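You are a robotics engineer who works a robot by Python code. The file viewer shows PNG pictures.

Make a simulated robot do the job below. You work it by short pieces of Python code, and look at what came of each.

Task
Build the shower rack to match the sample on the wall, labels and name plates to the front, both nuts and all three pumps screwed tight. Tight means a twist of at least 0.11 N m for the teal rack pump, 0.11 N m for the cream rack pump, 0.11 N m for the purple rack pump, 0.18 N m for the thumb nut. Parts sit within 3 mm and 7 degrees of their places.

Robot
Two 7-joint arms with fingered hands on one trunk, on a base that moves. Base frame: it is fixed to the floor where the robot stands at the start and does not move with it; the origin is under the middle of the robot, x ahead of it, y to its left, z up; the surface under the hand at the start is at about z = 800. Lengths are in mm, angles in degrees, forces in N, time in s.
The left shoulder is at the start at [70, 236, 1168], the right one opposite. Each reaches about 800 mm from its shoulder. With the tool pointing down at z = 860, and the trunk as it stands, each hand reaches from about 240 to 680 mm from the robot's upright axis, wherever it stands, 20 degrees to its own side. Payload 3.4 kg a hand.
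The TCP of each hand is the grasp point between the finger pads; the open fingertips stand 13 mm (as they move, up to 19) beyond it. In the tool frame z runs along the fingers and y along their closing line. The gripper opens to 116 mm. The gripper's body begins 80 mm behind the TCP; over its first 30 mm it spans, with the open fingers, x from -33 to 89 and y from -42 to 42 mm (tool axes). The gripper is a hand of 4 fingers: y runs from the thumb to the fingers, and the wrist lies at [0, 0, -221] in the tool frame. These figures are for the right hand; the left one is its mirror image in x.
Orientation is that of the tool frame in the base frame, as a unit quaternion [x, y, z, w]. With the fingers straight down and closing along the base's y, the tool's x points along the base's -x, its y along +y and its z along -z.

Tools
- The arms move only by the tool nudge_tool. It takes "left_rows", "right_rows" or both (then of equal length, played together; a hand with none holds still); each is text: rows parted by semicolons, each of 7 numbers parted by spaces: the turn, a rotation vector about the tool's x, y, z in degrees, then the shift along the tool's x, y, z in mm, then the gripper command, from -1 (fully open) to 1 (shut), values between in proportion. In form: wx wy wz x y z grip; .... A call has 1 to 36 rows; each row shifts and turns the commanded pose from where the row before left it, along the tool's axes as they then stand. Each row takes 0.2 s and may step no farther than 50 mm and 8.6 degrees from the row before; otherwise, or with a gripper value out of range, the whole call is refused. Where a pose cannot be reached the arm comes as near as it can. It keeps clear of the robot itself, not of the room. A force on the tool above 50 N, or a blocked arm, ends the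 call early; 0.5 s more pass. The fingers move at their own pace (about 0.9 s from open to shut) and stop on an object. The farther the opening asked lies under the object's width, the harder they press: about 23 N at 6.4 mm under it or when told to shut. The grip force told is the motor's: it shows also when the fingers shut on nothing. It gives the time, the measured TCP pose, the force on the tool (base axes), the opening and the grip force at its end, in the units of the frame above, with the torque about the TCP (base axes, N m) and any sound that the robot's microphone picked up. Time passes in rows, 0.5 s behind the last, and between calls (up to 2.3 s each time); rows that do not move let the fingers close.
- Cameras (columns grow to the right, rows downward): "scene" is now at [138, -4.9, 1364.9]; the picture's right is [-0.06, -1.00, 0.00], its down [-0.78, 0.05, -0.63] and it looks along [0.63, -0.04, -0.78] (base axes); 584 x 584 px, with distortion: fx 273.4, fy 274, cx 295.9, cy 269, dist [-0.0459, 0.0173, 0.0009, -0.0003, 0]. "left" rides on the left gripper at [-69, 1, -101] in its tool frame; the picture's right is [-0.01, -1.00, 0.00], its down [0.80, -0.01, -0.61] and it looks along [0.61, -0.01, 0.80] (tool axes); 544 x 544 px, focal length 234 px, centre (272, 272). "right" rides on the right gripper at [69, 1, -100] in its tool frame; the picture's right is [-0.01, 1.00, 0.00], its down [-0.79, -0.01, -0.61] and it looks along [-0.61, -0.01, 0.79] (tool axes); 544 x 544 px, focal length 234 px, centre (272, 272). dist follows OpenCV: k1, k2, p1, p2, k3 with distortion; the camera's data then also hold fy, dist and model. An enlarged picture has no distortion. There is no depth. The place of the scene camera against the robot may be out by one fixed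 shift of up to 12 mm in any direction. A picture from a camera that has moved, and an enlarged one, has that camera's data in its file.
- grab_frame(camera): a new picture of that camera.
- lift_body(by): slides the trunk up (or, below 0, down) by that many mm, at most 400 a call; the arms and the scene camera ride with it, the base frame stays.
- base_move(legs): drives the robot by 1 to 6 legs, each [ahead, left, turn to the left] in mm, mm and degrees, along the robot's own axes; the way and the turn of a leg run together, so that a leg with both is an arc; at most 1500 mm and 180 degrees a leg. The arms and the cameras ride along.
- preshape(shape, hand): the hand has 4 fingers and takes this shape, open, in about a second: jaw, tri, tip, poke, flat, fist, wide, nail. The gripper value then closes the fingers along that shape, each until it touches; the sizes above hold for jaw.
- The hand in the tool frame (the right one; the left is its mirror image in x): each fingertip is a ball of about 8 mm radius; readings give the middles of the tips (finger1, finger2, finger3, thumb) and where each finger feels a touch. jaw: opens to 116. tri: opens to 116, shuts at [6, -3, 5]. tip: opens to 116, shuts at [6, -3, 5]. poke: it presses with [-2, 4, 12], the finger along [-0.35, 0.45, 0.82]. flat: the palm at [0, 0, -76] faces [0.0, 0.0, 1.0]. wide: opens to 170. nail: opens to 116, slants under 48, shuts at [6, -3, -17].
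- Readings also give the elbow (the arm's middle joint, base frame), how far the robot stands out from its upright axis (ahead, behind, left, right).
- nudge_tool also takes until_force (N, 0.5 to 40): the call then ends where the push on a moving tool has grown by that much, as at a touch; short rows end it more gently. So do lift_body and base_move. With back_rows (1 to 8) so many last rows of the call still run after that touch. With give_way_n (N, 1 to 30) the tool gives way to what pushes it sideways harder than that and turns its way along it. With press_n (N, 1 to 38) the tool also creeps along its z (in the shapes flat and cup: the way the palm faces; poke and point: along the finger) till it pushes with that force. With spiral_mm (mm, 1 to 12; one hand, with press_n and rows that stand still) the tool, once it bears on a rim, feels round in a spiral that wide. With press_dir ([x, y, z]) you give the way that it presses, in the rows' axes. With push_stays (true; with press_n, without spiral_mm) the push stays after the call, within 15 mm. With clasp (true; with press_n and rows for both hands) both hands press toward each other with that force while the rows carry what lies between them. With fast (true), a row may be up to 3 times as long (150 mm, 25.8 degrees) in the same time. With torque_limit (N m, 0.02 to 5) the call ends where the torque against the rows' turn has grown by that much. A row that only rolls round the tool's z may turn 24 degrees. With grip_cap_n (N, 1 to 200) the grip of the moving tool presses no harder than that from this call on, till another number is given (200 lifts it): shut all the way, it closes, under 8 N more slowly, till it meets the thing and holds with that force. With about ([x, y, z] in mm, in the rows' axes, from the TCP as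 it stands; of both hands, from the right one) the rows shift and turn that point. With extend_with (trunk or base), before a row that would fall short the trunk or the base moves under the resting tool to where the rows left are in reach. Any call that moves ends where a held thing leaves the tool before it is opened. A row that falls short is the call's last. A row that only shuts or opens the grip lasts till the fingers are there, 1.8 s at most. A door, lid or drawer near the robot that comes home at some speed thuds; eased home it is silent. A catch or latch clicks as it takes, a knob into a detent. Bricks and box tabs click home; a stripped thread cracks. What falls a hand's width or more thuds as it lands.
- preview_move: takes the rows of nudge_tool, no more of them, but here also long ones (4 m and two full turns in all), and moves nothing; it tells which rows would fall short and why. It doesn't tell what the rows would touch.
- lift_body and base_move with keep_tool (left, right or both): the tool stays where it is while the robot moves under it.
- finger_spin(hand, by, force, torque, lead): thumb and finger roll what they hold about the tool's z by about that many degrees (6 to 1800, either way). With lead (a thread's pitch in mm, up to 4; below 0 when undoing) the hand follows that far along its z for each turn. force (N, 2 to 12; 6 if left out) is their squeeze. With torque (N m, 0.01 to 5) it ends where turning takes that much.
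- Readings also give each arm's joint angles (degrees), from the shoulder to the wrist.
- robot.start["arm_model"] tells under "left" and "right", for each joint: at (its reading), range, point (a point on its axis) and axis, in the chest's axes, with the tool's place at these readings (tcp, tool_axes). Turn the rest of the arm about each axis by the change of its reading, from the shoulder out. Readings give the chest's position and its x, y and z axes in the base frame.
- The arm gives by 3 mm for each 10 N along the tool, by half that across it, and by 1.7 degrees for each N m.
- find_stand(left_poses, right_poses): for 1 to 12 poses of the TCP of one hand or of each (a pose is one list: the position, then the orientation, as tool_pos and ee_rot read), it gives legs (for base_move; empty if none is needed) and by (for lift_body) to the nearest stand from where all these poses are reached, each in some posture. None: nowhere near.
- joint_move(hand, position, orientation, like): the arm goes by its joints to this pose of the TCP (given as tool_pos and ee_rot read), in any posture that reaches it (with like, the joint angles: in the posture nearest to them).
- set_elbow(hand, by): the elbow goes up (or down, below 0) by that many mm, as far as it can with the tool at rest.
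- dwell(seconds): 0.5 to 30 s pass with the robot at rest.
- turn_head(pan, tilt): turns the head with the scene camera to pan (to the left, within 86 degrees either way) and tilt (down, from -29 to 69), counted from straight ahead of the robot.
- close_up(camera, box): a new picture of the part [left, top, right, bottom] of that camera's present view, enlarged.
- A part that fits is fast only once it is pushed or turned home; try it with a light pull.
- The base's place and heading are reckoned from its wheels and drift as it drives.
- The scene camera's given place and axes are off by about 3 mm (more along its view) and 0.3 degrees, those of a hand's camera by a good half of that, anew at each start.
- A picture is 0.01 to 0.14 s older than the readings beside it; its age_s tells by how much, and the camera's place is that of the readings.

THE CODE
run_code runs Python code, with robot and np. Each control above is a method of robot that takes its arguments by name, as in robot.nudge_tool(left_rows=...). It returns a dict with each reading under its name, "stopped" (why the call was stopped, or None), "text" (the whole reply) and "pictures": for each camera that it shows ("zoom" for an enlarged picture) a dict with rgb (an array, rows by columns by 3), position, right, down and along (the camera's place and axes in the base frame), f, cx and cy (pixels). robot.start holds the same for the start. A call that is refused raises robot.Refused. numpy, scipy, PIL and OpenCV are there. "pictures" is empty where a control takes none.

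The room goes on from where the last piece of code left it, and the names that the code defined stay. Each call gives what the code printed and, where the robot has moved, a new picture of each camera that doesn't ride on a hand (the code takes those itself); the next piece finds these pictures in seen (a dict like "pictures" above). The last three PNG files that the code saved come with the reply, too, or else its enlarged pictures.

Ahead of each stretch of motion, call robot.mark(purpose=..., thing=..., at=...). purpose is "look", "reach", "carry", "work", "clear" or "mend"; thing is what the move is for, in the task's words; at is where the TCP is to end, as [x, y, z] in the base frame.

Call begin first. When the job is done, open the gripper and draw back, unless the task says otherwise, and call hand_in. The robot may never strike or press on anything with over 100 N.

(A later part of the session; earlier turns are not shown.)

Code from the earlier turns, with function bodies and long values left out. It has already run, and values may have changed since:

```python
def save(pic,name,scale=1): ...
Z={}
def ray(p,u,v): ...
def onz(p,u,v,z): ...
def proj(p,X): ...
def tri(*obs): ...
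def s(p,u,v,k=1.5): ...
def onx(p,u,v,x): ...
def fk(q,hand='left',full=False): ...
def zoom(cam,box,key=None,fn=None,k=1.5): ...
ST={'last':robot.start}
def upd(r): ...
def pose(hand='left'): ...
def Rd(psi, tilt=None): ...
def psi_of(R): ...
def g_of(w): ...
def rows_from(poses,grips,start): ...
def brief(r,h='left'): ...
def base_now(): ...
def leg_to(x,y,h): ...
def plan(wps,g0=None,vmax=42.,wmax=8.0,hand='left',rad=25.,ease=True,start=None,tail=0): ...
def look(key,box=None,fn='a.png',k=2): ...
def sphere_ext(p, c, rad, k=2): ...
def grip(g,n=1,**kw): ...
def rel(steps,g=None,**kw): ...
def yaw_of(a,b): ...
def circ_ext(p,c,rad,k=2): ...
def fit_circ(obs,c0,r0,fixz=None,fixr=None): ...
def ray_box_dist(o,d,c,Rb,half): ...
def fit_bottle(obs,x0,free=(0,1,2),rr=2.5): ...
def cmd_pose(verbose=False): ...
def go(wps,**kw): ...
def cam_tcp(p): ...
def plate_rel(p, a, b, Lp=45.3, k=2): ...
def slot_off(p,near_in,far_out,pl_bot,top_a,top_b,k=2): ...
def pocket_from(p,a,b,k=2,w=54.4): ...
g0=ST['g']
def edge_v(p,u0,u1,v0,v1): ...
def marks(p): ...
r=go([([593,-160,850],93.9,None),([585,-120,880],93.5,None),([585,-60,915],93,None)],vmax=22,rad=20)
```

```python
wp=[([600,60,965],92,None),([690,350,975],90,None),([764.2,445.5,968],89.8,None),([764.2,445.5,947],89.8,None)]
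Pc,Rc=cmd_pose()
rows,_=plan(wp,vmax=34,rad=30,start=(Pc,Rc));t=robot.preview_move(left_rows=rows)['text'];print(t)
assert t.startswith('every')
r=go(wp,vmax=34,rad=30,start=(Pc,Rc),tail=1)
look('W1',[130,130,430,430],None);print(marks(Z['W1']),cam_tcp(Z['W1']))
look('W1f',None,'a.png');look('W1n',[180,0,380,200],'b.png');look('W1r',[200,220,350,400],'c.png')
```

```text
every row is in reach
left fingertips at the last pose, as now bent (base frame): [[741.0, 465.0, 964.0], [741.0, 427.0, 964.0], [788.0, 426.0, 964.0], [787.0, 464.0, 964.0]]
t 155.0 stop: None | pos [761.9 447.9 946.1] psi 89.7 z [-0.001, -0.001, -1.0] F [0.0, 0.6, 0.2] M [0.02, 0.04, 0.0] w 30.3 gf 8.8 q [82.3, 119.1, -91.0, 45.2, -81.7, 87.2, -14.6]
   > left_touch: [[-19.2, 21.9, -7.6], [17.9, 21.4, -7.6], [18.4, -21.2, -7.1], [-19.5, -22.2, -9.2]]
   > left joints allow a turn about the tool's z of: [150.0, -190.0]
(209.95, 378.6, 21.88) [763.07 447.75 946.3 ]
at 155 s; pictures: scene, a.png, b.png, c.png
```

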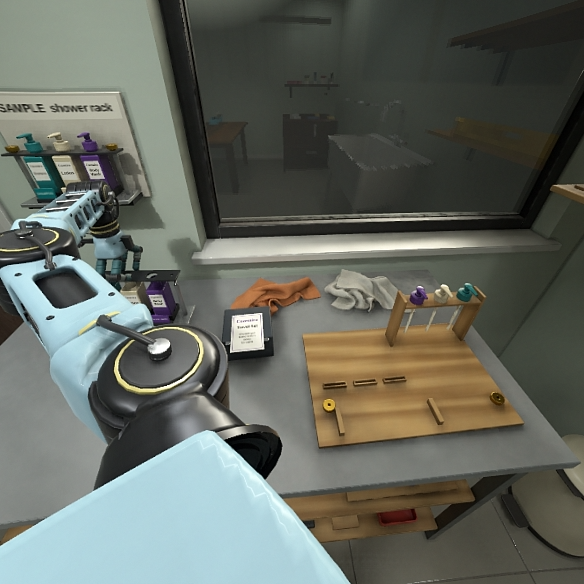

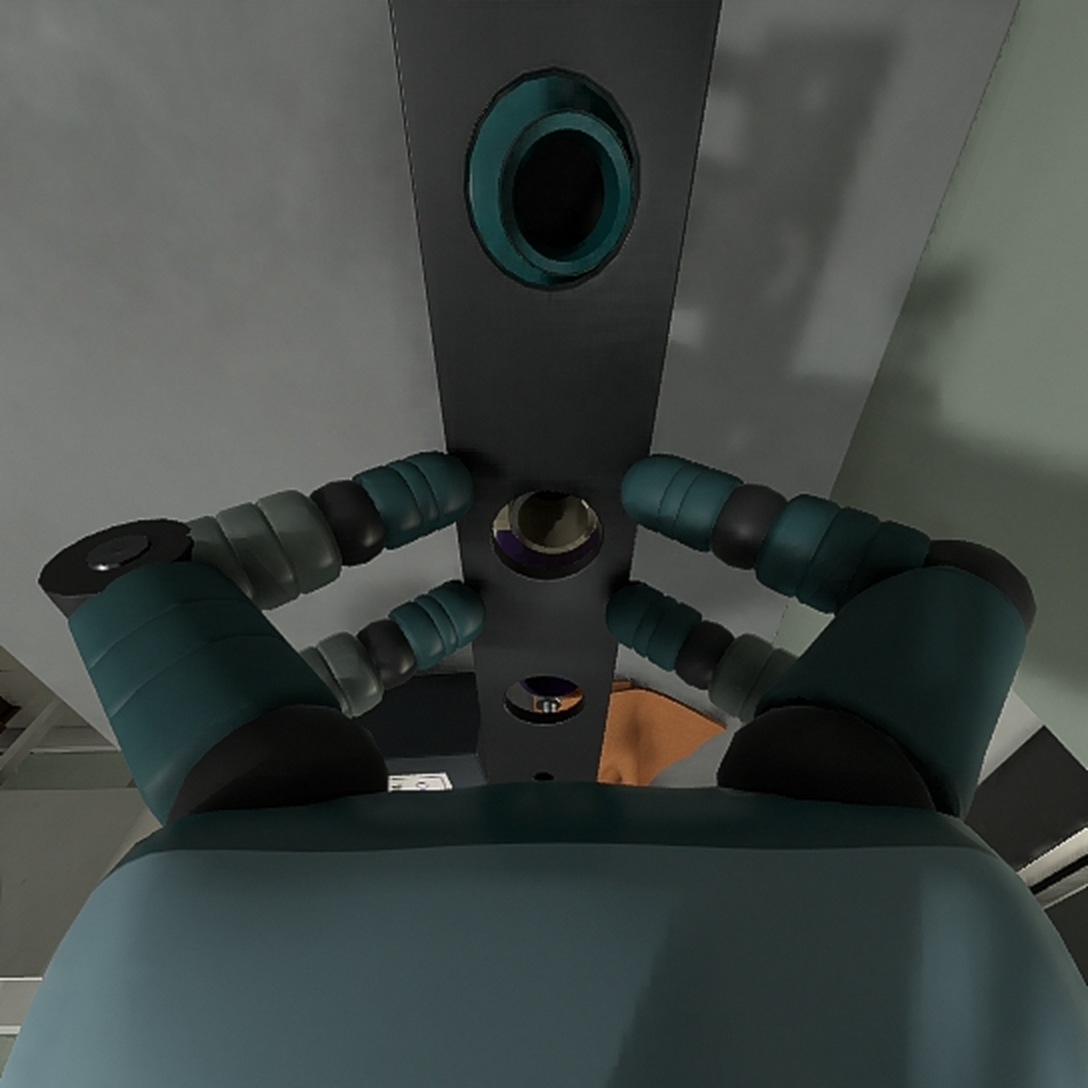

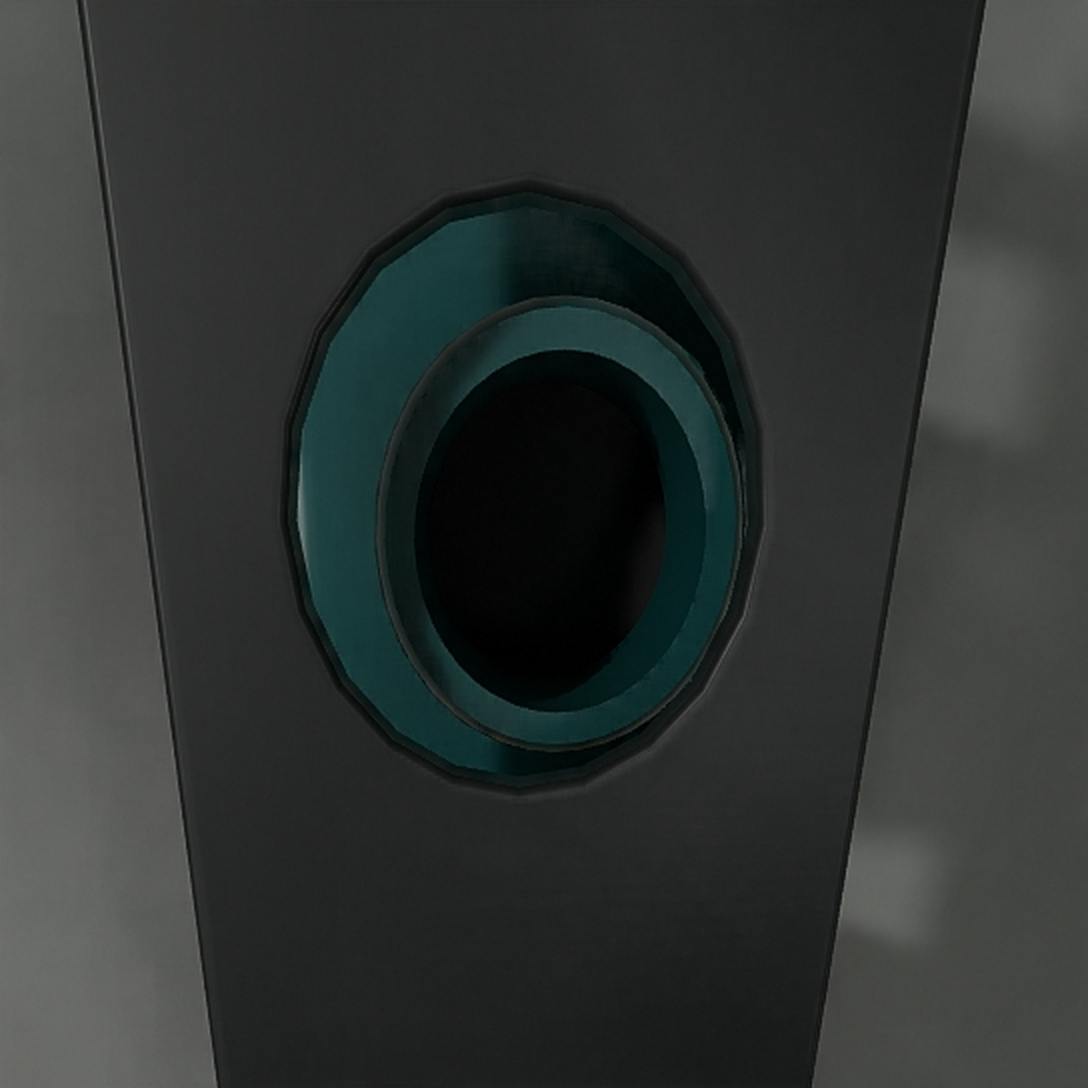

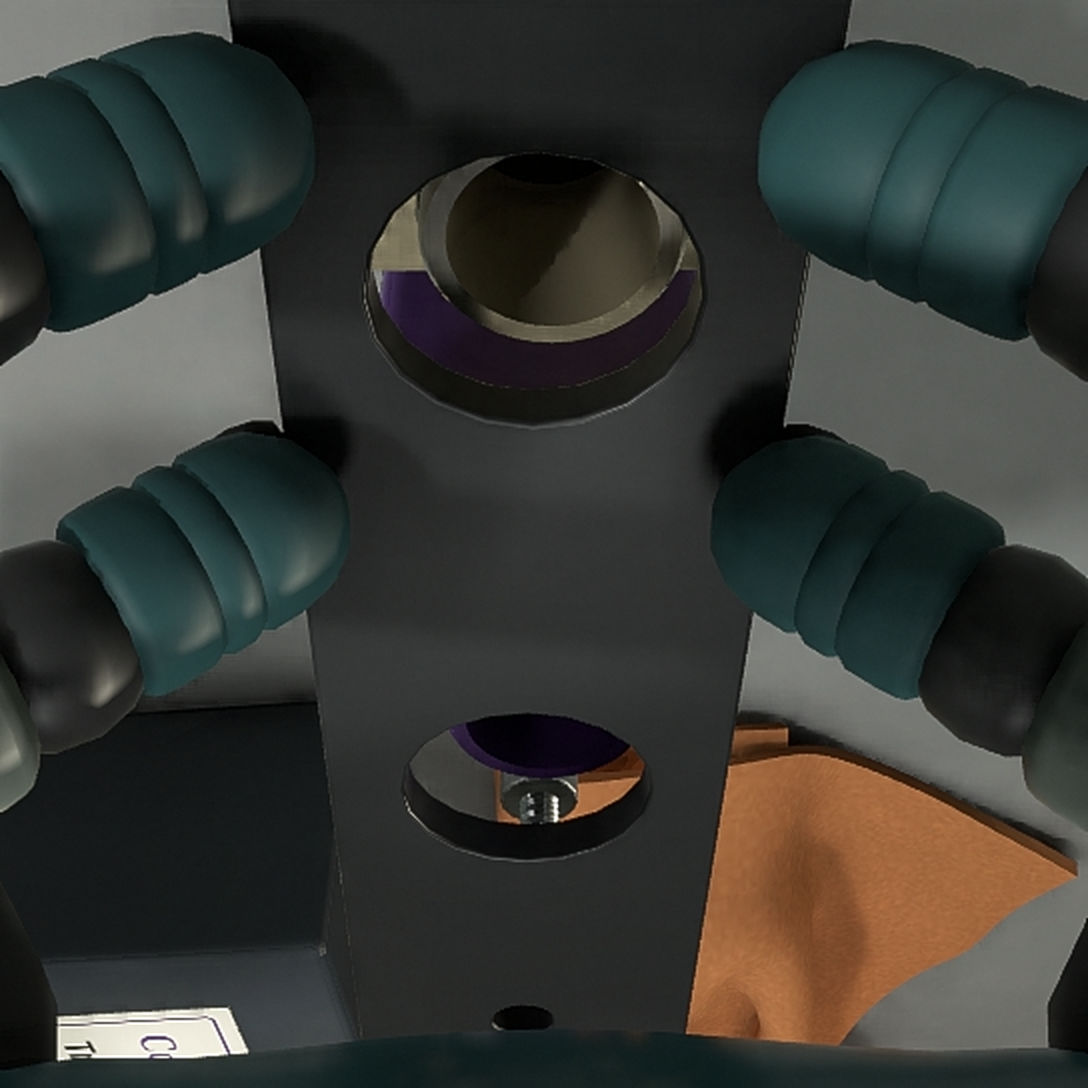

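```python
Wn=Z['W1n'];Wr=Z['W1r'];T=cam_tcp(Wn);zt=T[2]+8.5
hN=fit_circ([(Wn,(281,765,177,797),2)],[763,516,zt],14,fixz=zt);nN=fit_circ([(Wn,(415,706,350,712),2)],[764,514,942],9.4,fixr=9.4)
hM=fit_circ([(Wr,(363,707,152,428),2)],[763,448,zt],14,fixz=zt);nM=fit_circ([(Wr,(446,661,None,326),2)],[764,446,942],9.4,fixz=nN[0][2])
hF=fit_circ([(Wr,(401,653,713,860),2)],[763,380,zt],14,fixz=zt)
for v in (hN,nN,hM,nM,hF):print(v)
print('small hole far',onz(*s(Wr,523,1018,2),zt),'post top',onz(*s(Wr,540,797,2),917.3),'purple neck',onz(*s(Wr,546,778,2),nN[0][2])+[0,11.4,0])
```

```text
(array([763.91, 515.87, 954.8 ]), 14.01, array([-0.17,  0.17,  0.12, -0.15]))
(array([766.49, 514.69, 944.35]), 9.4, array([ 0., -0., -0.,  0.]))
(array([763.53, 447.63, 954.8 ]), 13.98, array([-0.01,  0.01,  0.01, -0.01]))
(array([765.21, 446.23, 944.35]), 9.44, array([ 0., -0.,  0.]))
(array([763.08, 379.56, 954.8 ]), 13.92, array([ 0.03, -0.03, -0.04,  0.05]))
small hole far [762.69 327.92 954.8 ] post top [765.27 321.79 917.3 ] purple neck [765.44 377.96 944.35]
at 155 s; pictures: none, as the robot has not moved
```

```python
r=rel([(0.9,-0.6,-1.5,0.12),(0.8,-0.5,-1.5,0.12)])
look('W2n',[180,0,380,200],'b.png');look('W2r',[200,220,350,400],'c.png');print(cam_tcp(Z['W2n']))
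```

```text
t 156.0 stop: None | pos [765.3 446.  943.5] psi 90.2 z [-0.003, -0.0, -1.0] F [0.3, -0.2, -0.6] M [0.03, 0.0, 0.01] w 30.3 gf 9.1 q [82.6, 118.4, -91.7, 44.5, -81.6, 86.8, -14.1]
   > left_touch: [[-18.3, 21.3, -8.7], [17.4, 20.5, -8.7], [18.1, -22.8, -8.4], [-18.3, -22.9, -8.1]]
   > left joints allow a turn about the tool's z of: [150.0, -180.0]
[765.71 444.9  942.4 ]
at 156 s; pictures: scene, b.png, c.png
```

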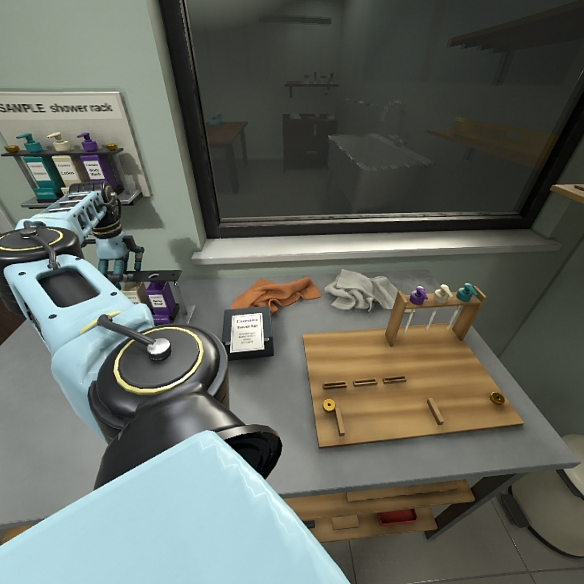

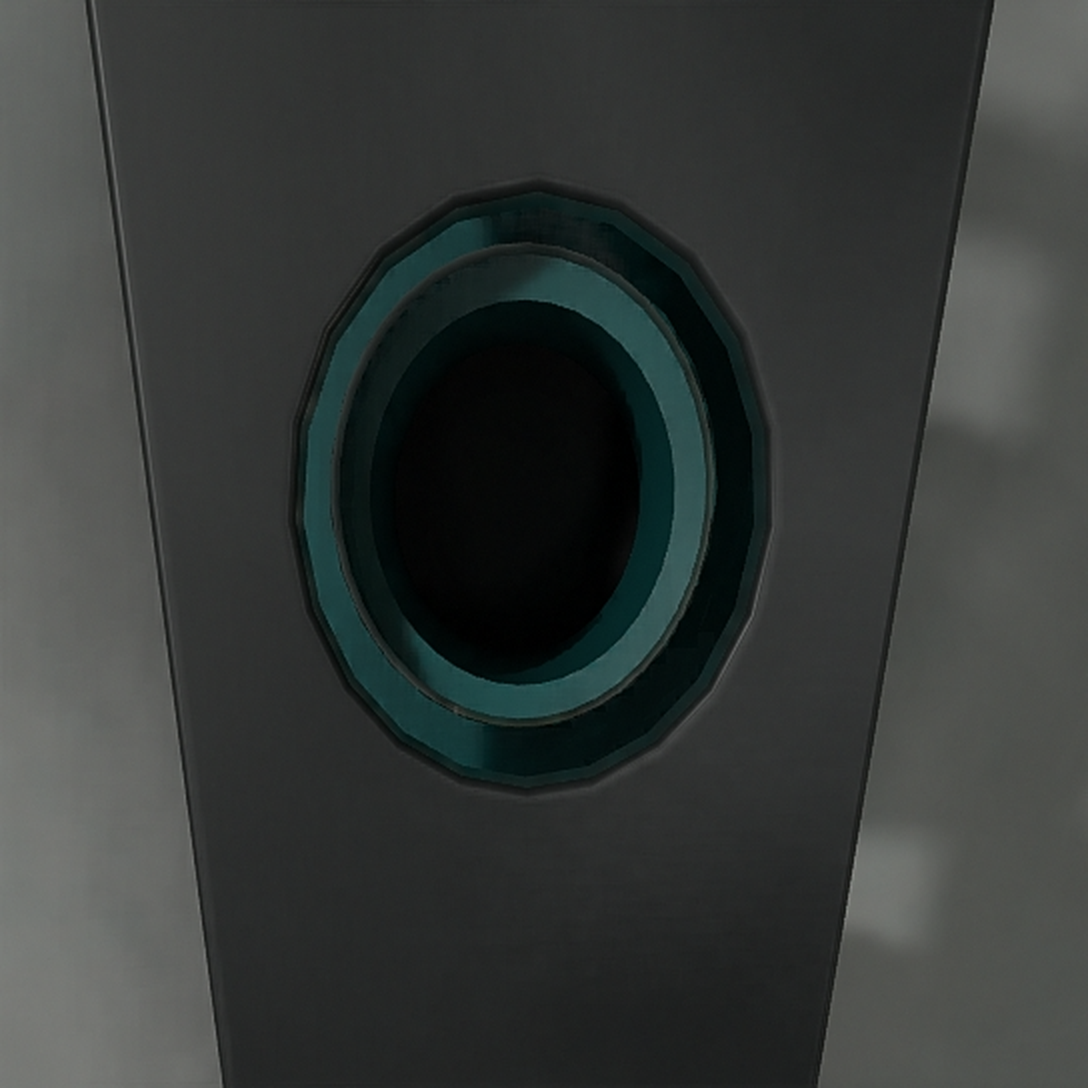

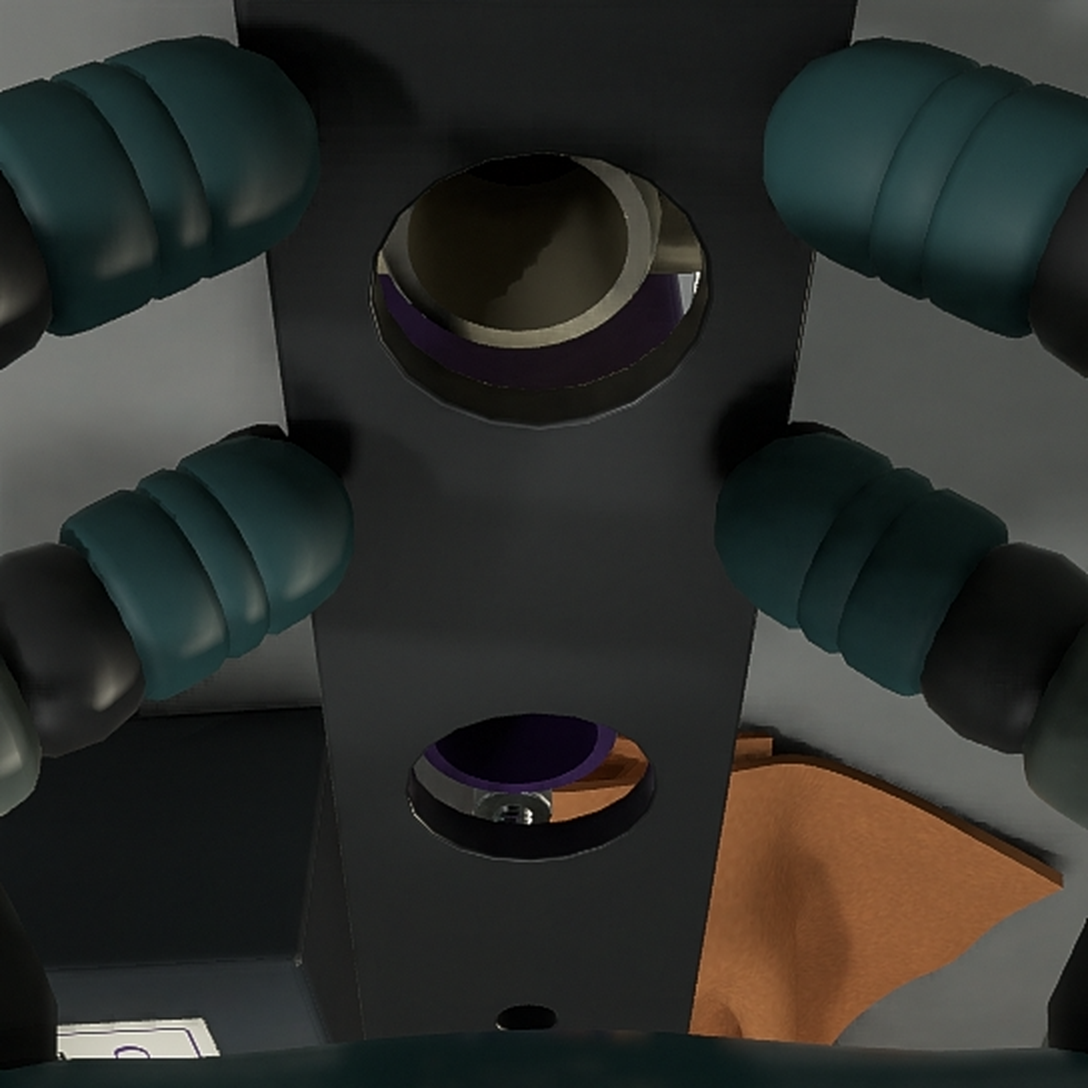

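```python
Wn=Z['W2n'];Wr=Z['W2r'];T=cam_tcp(Wn);zt=T[2]+8.5
hN=fit_circ([(Wn,(290,774,178,797),2)],[763,516,zt],14,fixz=zt);nN=fit_circ([(Wn,(370,674,301,685),2)],[764,514,942],9.4,fixr=9.4)
hM=fit_circ([(Wr,(369,713,152,428),2)],[763,448,zt],14,fixz=zt);nM=fit_circ([(Wr,(407,628,None,331),2)],[764,446,942],9.4,fixz=nN[0][2])
hF=fit_circ([(Wr,(405,657,713,860),2)],[763,380,zt],14,fixz=zt)
for v in (hN,nN,hM,nM,hF):print(v)
print('small hole far',onz(*s(Wr,527,1018,2),zt),'post top',onz(*s(Wr,515,810,2),917.3),'purple neck',onz(*s(Wr,521,792,2),nN[0][2])+[0,11.4,0])
B9=Z['B9'];print('teal neck vs stud',fit_circ([(B9,(401,540,734,857),2)],[764,514,942],9.4,fixr=9.4),fit_circ([(B9,(428,522,287,395),2)],[764,565,917],6,fixr=6))
print(cmd_pose()[0])
```

```text
(array([766.47, 513.33, 950.9 ]), 14.01, array([-0.16,  0.16,  0.11, -0.14]))
(array([765.98, 514.08, 943.59]), 9.4, array([-0.,  0.,  0., -0.]))
(array([766.67, 445.29, 950.9 ]), 13.92, array([ 0.01, -0.01, -0.01,  0.01]))
(array([764.71, 445.78, 943.59]), 9.4, array([ 0., -0.,  0.]))
(array([766.77, 377.9 , 950.9 ]), 13.81, array([ 0.05, -0.05, -0.09,  0.1 ]))
small hole far [766.93 327.11 950.9 ] post top [765.08 323.16 917.3 ] purple neck [765.73 378.19 943.59]
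teal neck vs stud (array([764.75, 515.37, 944.86]), 9.4, array([ 0.02, -0.02, -0.02,  0.02])) (array([764.66, 565.6 , 916.84]), 6.0, array([ 0., -0., -0.,  0.]))
[765.8  444.76 944.09]
at 156 s; pictures: scene
```

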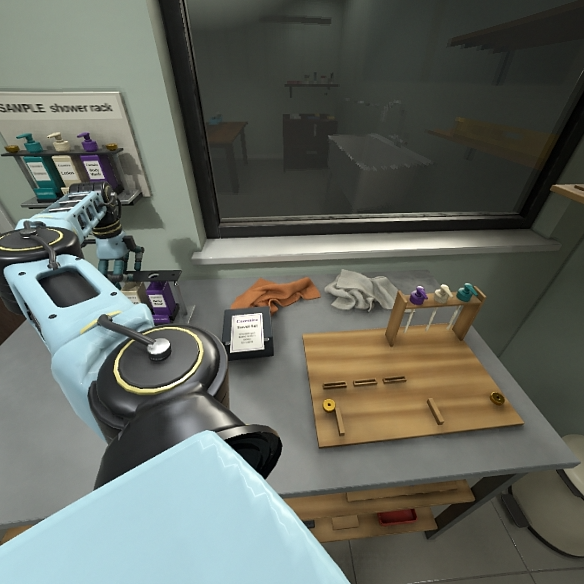

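```python
r=rel([(-0.7,0,-0.5,-0.13),(-0.6,0,-0.7,-0.12),(0,0,-1.5),(0,0,-2),(0,0,-2.5),(0,0,-2.5)],until_force=2)
look('W3n',[180,0,380,200],'b.png');look('W3r',[200,220,350,400],'c.png');print(cam_tcp(Z['W3n']))
```

```text
t 157.9 stop: stopped in row 6 (left hand): the force on the tool changed by as much as was asked; the commanded pose now lies on the row's line, as far along as the tool got | pos [763.2 444.6 937.2] psi 89.7 z [-0.003, 0.003, -1.0] F [0.0, 0.9, -1.0] M [0.02, 0.0, 0.03] w 26.8 gf 8.4 q [83.0, 119.0, -93.0, 46.1, -81.3, 85.9, -13.8]
   > left_touch: [[-20.2, 22.1, -7.3], -, -, [-17.3, -22.2, -7.8]]
   > left joints allow a turn about the tool's z of: [150.0, -190.0]
   > stopped in row 6 (left hand): the force on the tool changed by as much as was asked; the commanded pose now lies on the row's line, as far along as the tool got
[763.53 443.98 936.6 ]
at 158 s; pictures: scene, b.png, c.png
```

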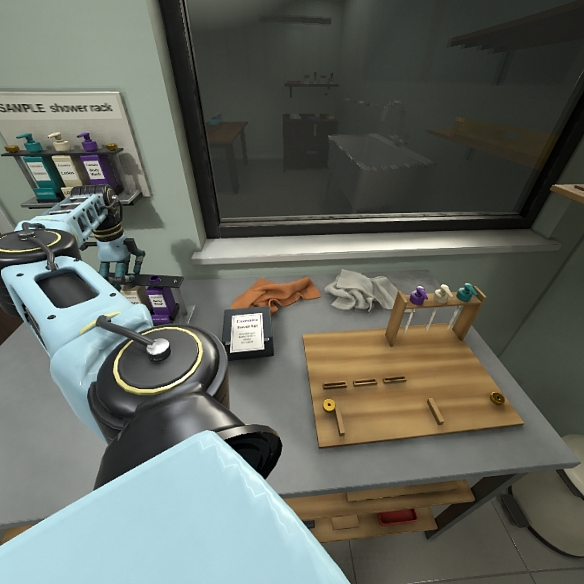

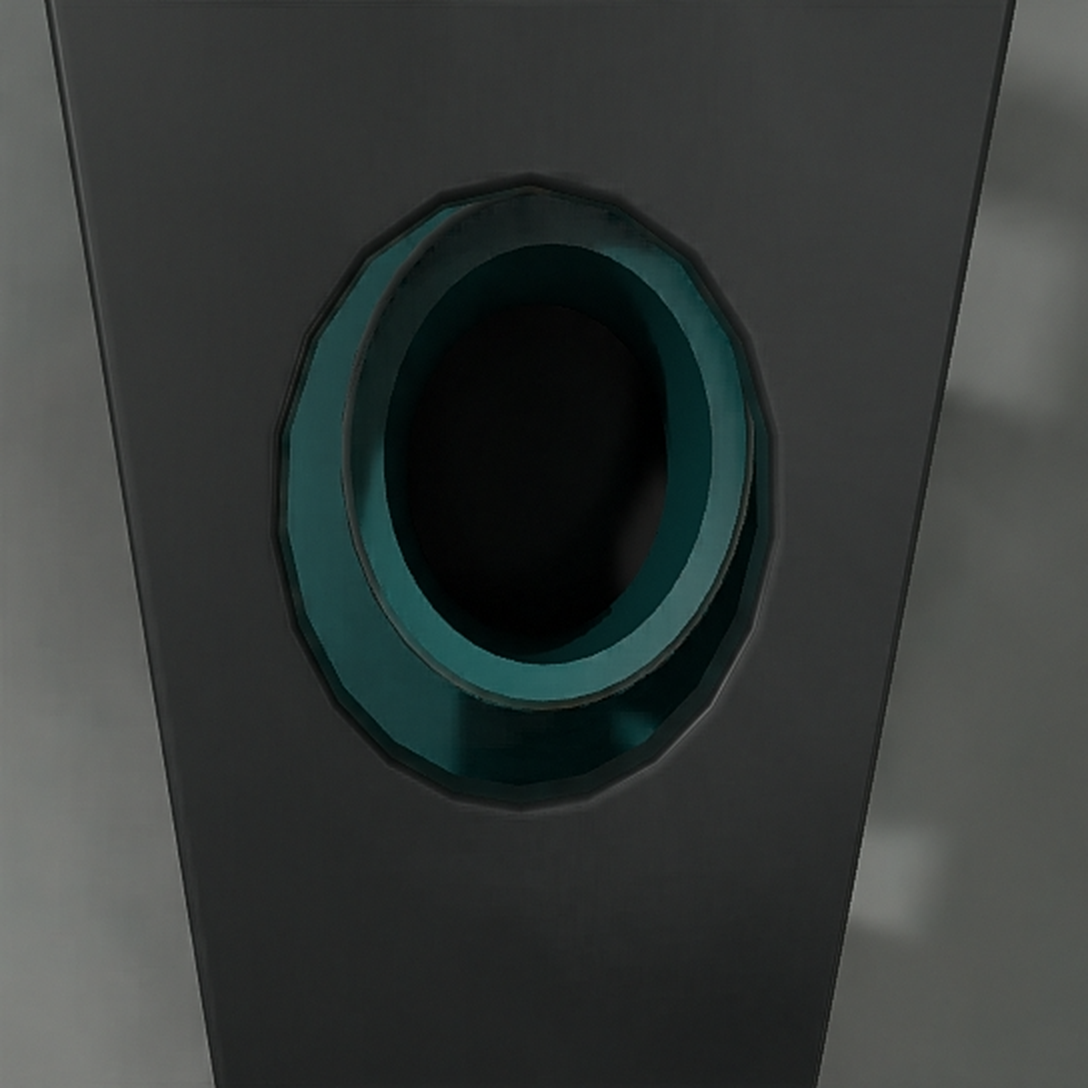

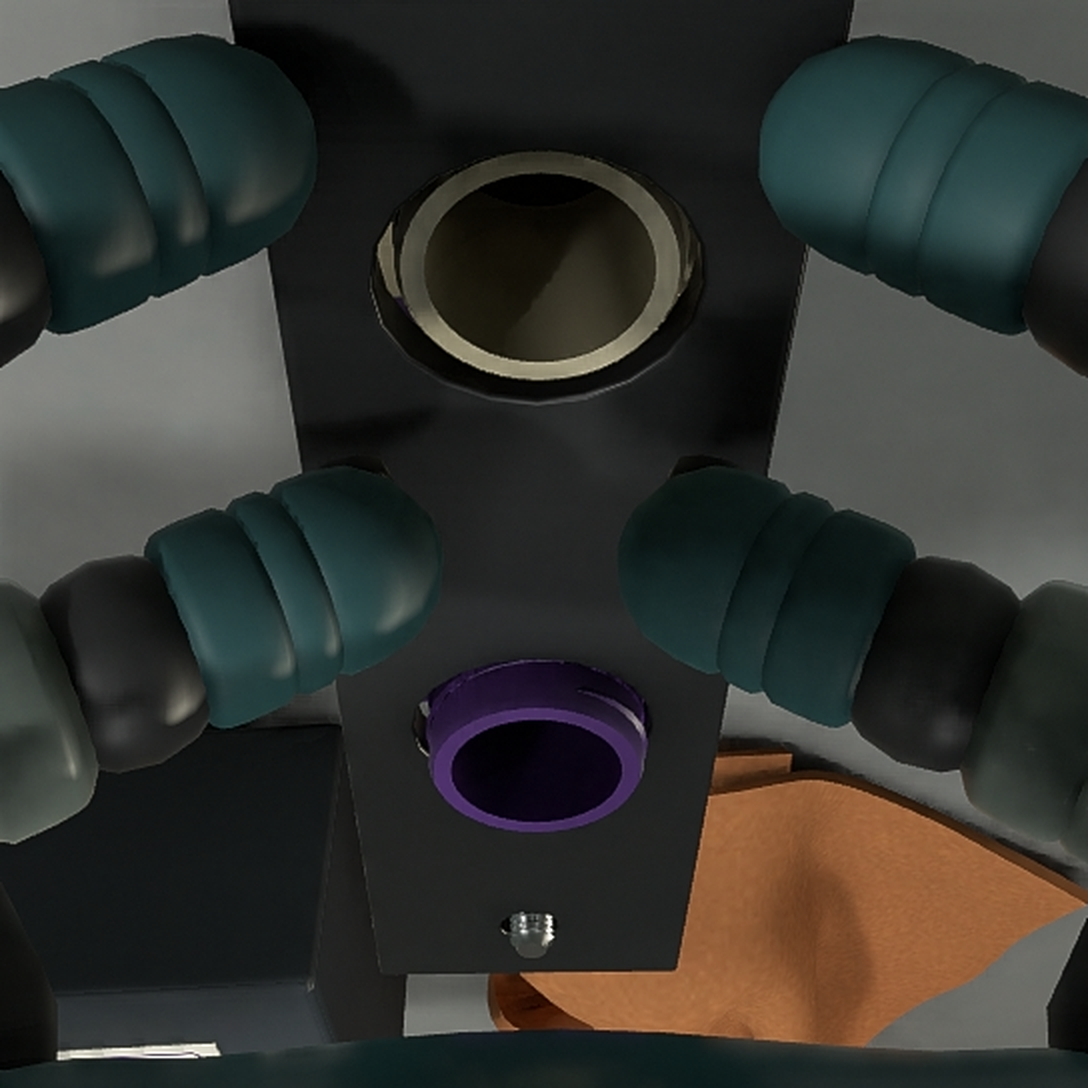

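```python
Wn=Z['W3n'];T=cam_tcp(Wn)
print(fit_circ([(Wn,(268,781,170,813),2)],[763,516,947],14,fixr=14),fit_circ([(Wn,(384,713,244,664),2)],[764,514,942],9.4,fixr=9.4),ST['last']['left_fingertips'])
robot.mark(purpose='mend',thing='top plate',at=[764.5,445.5,914])
r=rel([(0.5,0.8,0),(0.4,0.8,0),(0,0,-1.5),(0,0,-2),(0,0,-2.5)],until_force=3)
look('W4n',[180,0,380,200],'b.png');look('W4r',[200,220,350,400],'c.png');print(cam_tcp(Z['W4n']))
```

```text
(array([764.16, 511.8 , 949.82]), 14.0, array([ 0.04, -0.04, -0.03,  0.03])) (array([765.57, 514.52, 944.  ]), 9.4, array([ 0.02, -0.02, -0.02,  0.02])) [[-19.5, 23.3, -16.7], [19.1, 14.4, -21.2], [18.3, -15.6, -21.1], [-19.1, -23.2, -17.5]]
t 159.4 stop: None | pos [766.  445.7 931.3] psi 89.5 z [-0.003, 0.0, -1.0] F [0.4, -0.2, 0.1] M [0.03, 0.02, 0.0] w 26.6 gf 8.8 q [83.7, 118.0, -94.4, 44.0, -80.8, 85.3, -14.9]
   > left_touch: [[-19.6, 22.4, -8.1], -, -, [-19.4, -22.5, -8.3]]
   > left joints allow a turn about the tool's z of: [150.0, -190.0]
[765.73 446.7  931.5 ]
at 159 s; pictures: scene, b.png, c.png
```

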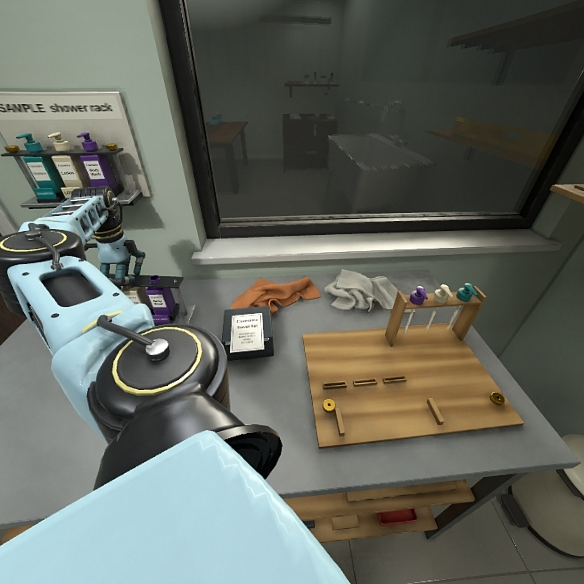

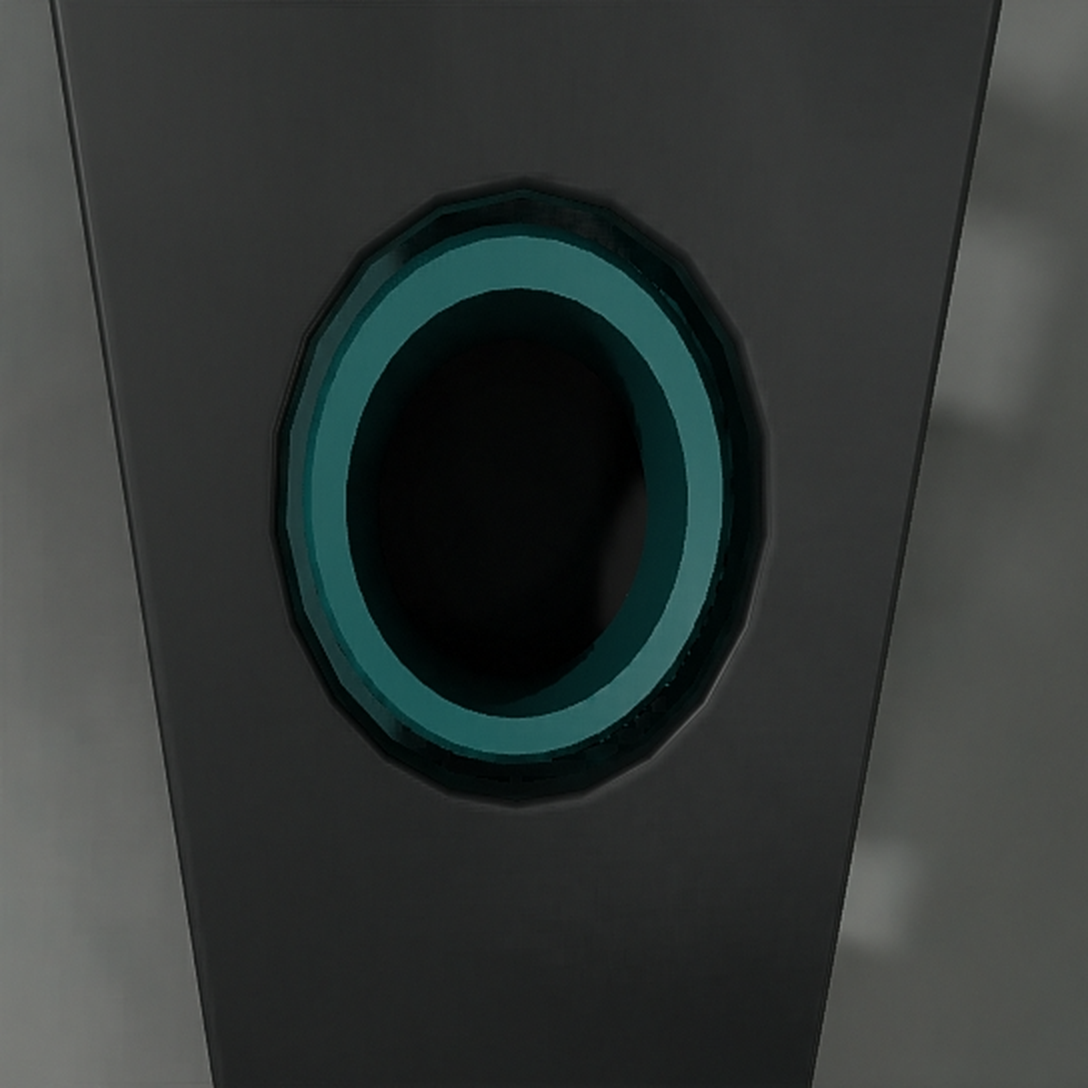

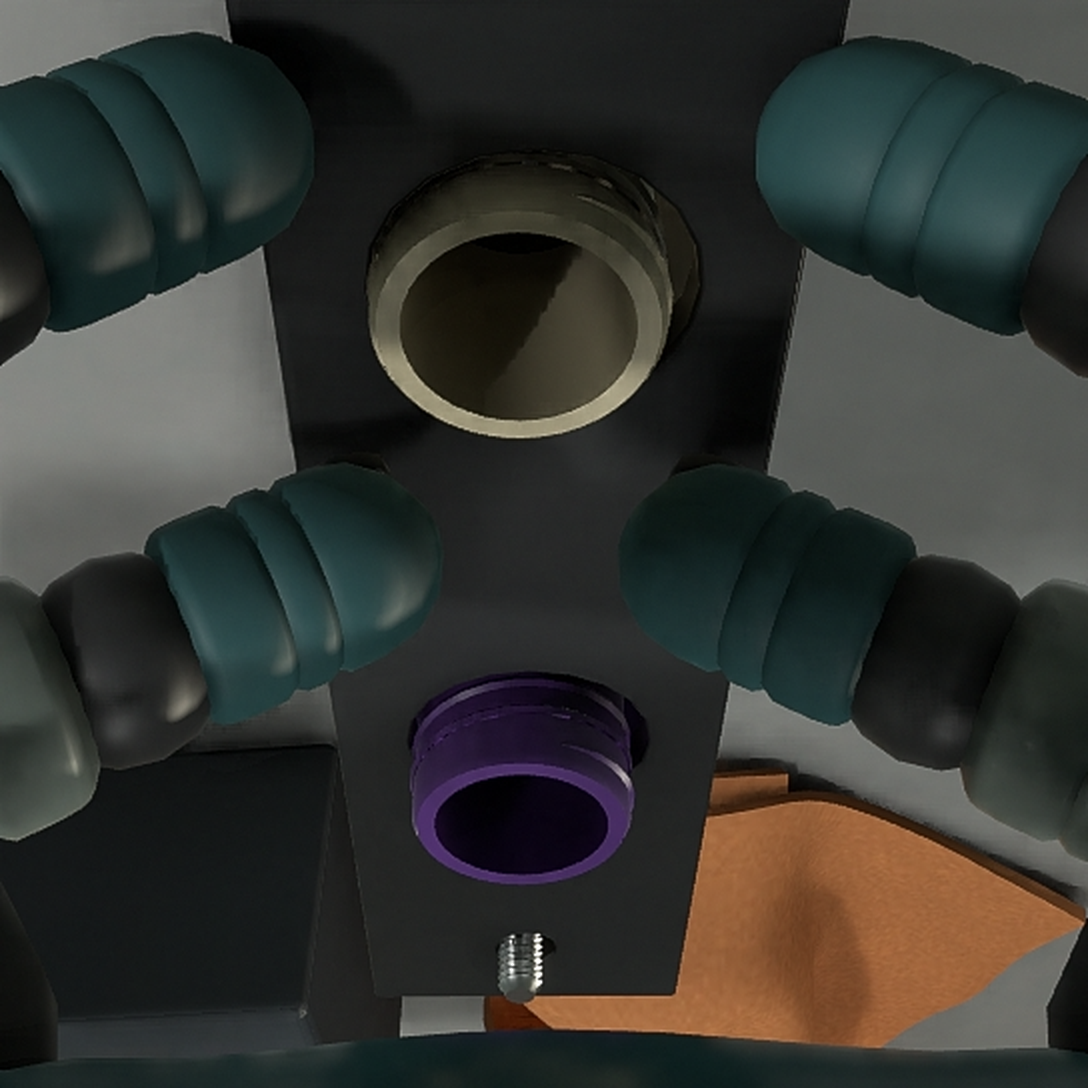

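```python
robot.mark(purpose='carry',thing='top plate',at=[765,445.5,913])
r=rel([(-0.3,-0.5,-2),(0,0,-3),(0,0,-3),(0,0,-3),(0,0,-3),(0,0,-3),(0,0,-2),(0,0,-2)],until_force=3)
look('W5n',None,'b.png');look('W5r',[200,220,350,400],'c.png');print(cam_tcp(Z['W5n']))
```

```text
t 161.5 stop: stopped in row 8 (left hand): the force on the tool changed by as much as was asked; the commanded pose now lies on the row's line, as far along as the tool got | pos [764.1 446.3 916.9] psi 89.7 z [-0.004, 0.001, -1.0] F [0.1, 0.3, 1.6] M [0.03, 0.02, -0.01] w 26.5 gf 8.9 q [85.4, 117.9, -97.9, 44.3, -79.9, 83.3, -14.8]
   > left_touch: [[-18.6, 22.1, -7.0], -, -, [-18.8, -22.3, -7.3]]
   > left joints allow a turn about the tool's z of: [150.0, -190.0]
   > stopped in row 8 (left hand): the force on the tool changed by as much as was asked; the commanded pose now lies on the row's line, as far along as the tool got
[765.58 446.24 917.9 ]
at 161 s; pictures: scene, b.png, c.png
```

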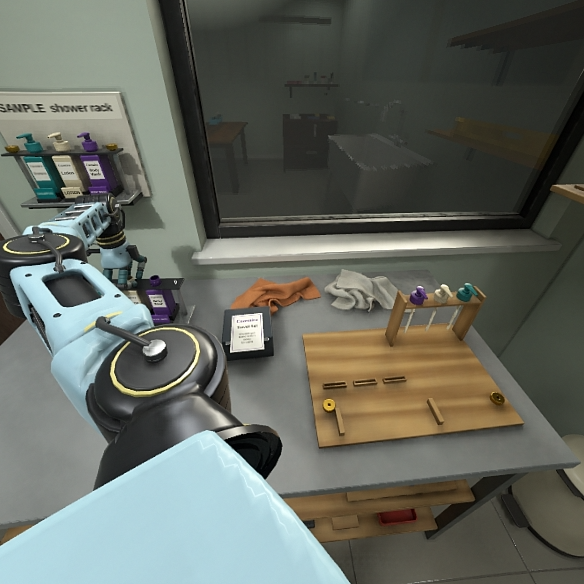

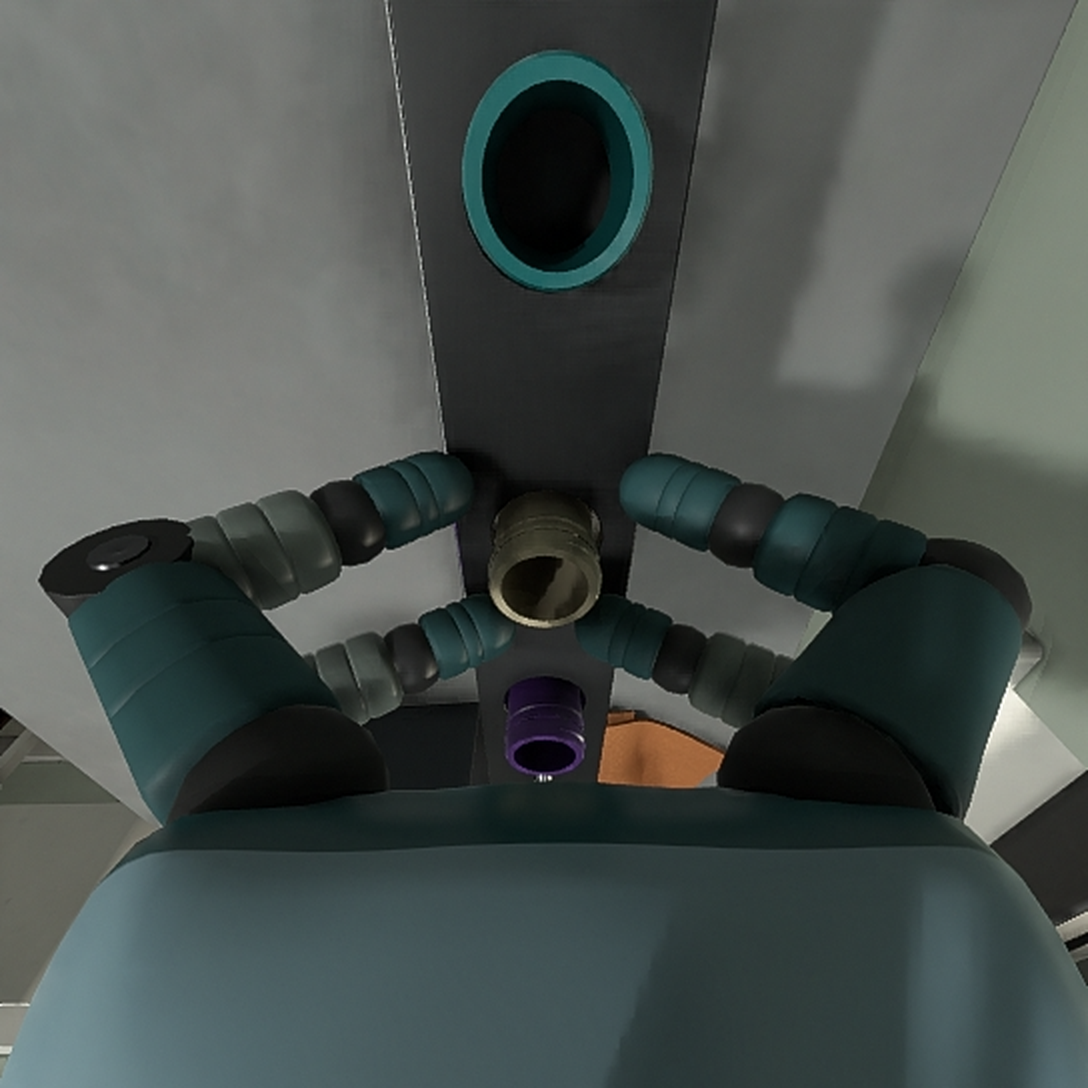

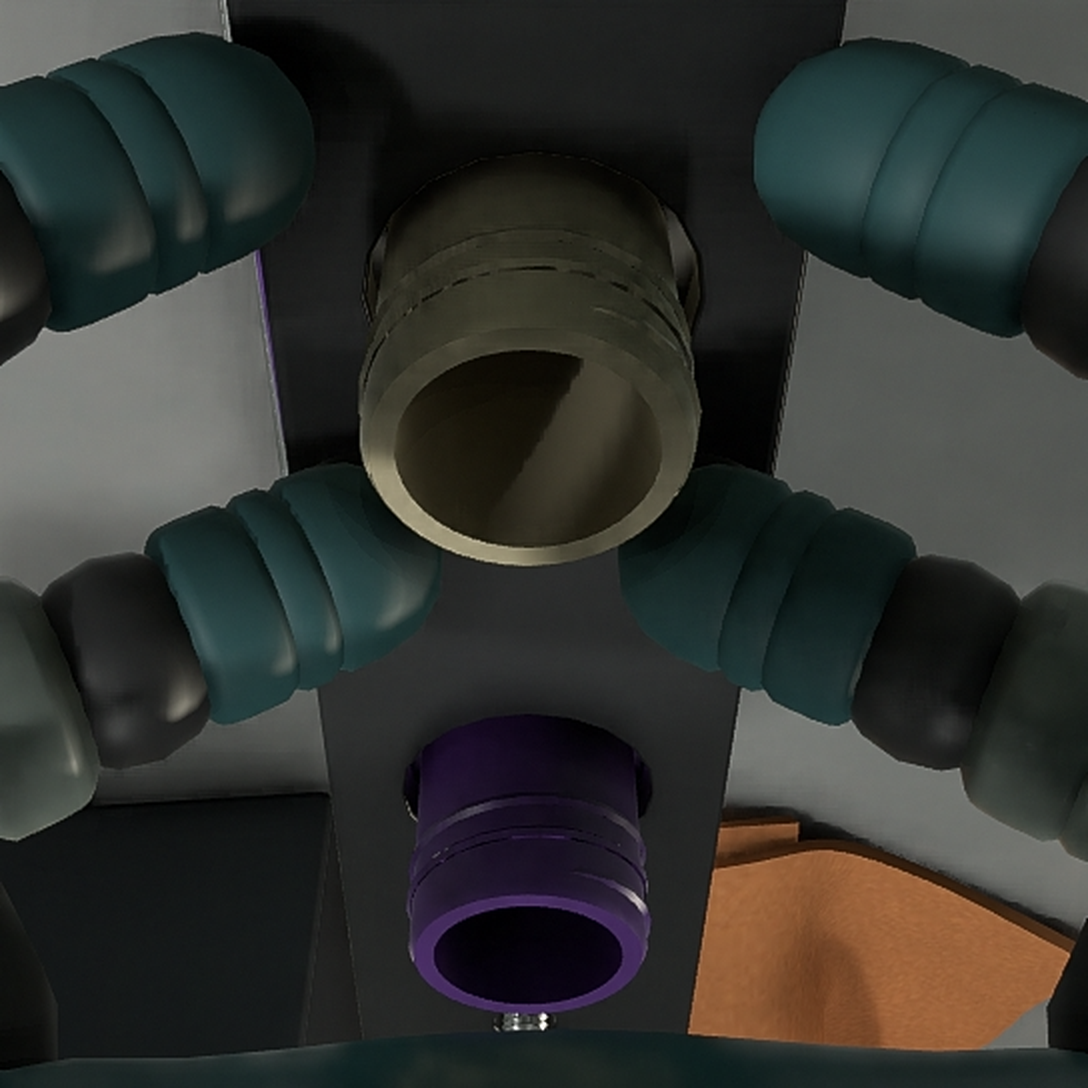

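```python
robot.mark(purpose='clear',thing='top plate',at=[765,446,1000])
r=rel([(0,0,0.7),(0,0,1.5),(0,0,3),(0,0,14),(-4,0,28),(-8,-5,30)],g=[g_of(42),g_of(48),g_of(50),g_of(52),g_of(52),g_of(52)],grip_cap_n=200)
look('W6',None,'a.png');look('W6a',[200,20,400,220],'b.png');print(cam_tcp(Z['W6']))
zoom('scene',[70,255,200,345],None,'c.png',1.5)
```

```text
t 164.1 stop: None | pos [751.9 440.9 994.6] psi 89.7 z [-0.003, 0.003, -1.0] F [-0.4, 1.1, -0.4] M [0.03, 0.0, -0.03] w 51.9 gf 0.0 q [74.6, 123.5, -82.0, 51.6, -80.4, 91.4, -11.7]
   > left joints allow a turn about the tool's z of: [160.0, -180.0]
[751.43 441.58 993.4 ]
at 164 s; pictures: scene, a.png, b.png, c.png
```

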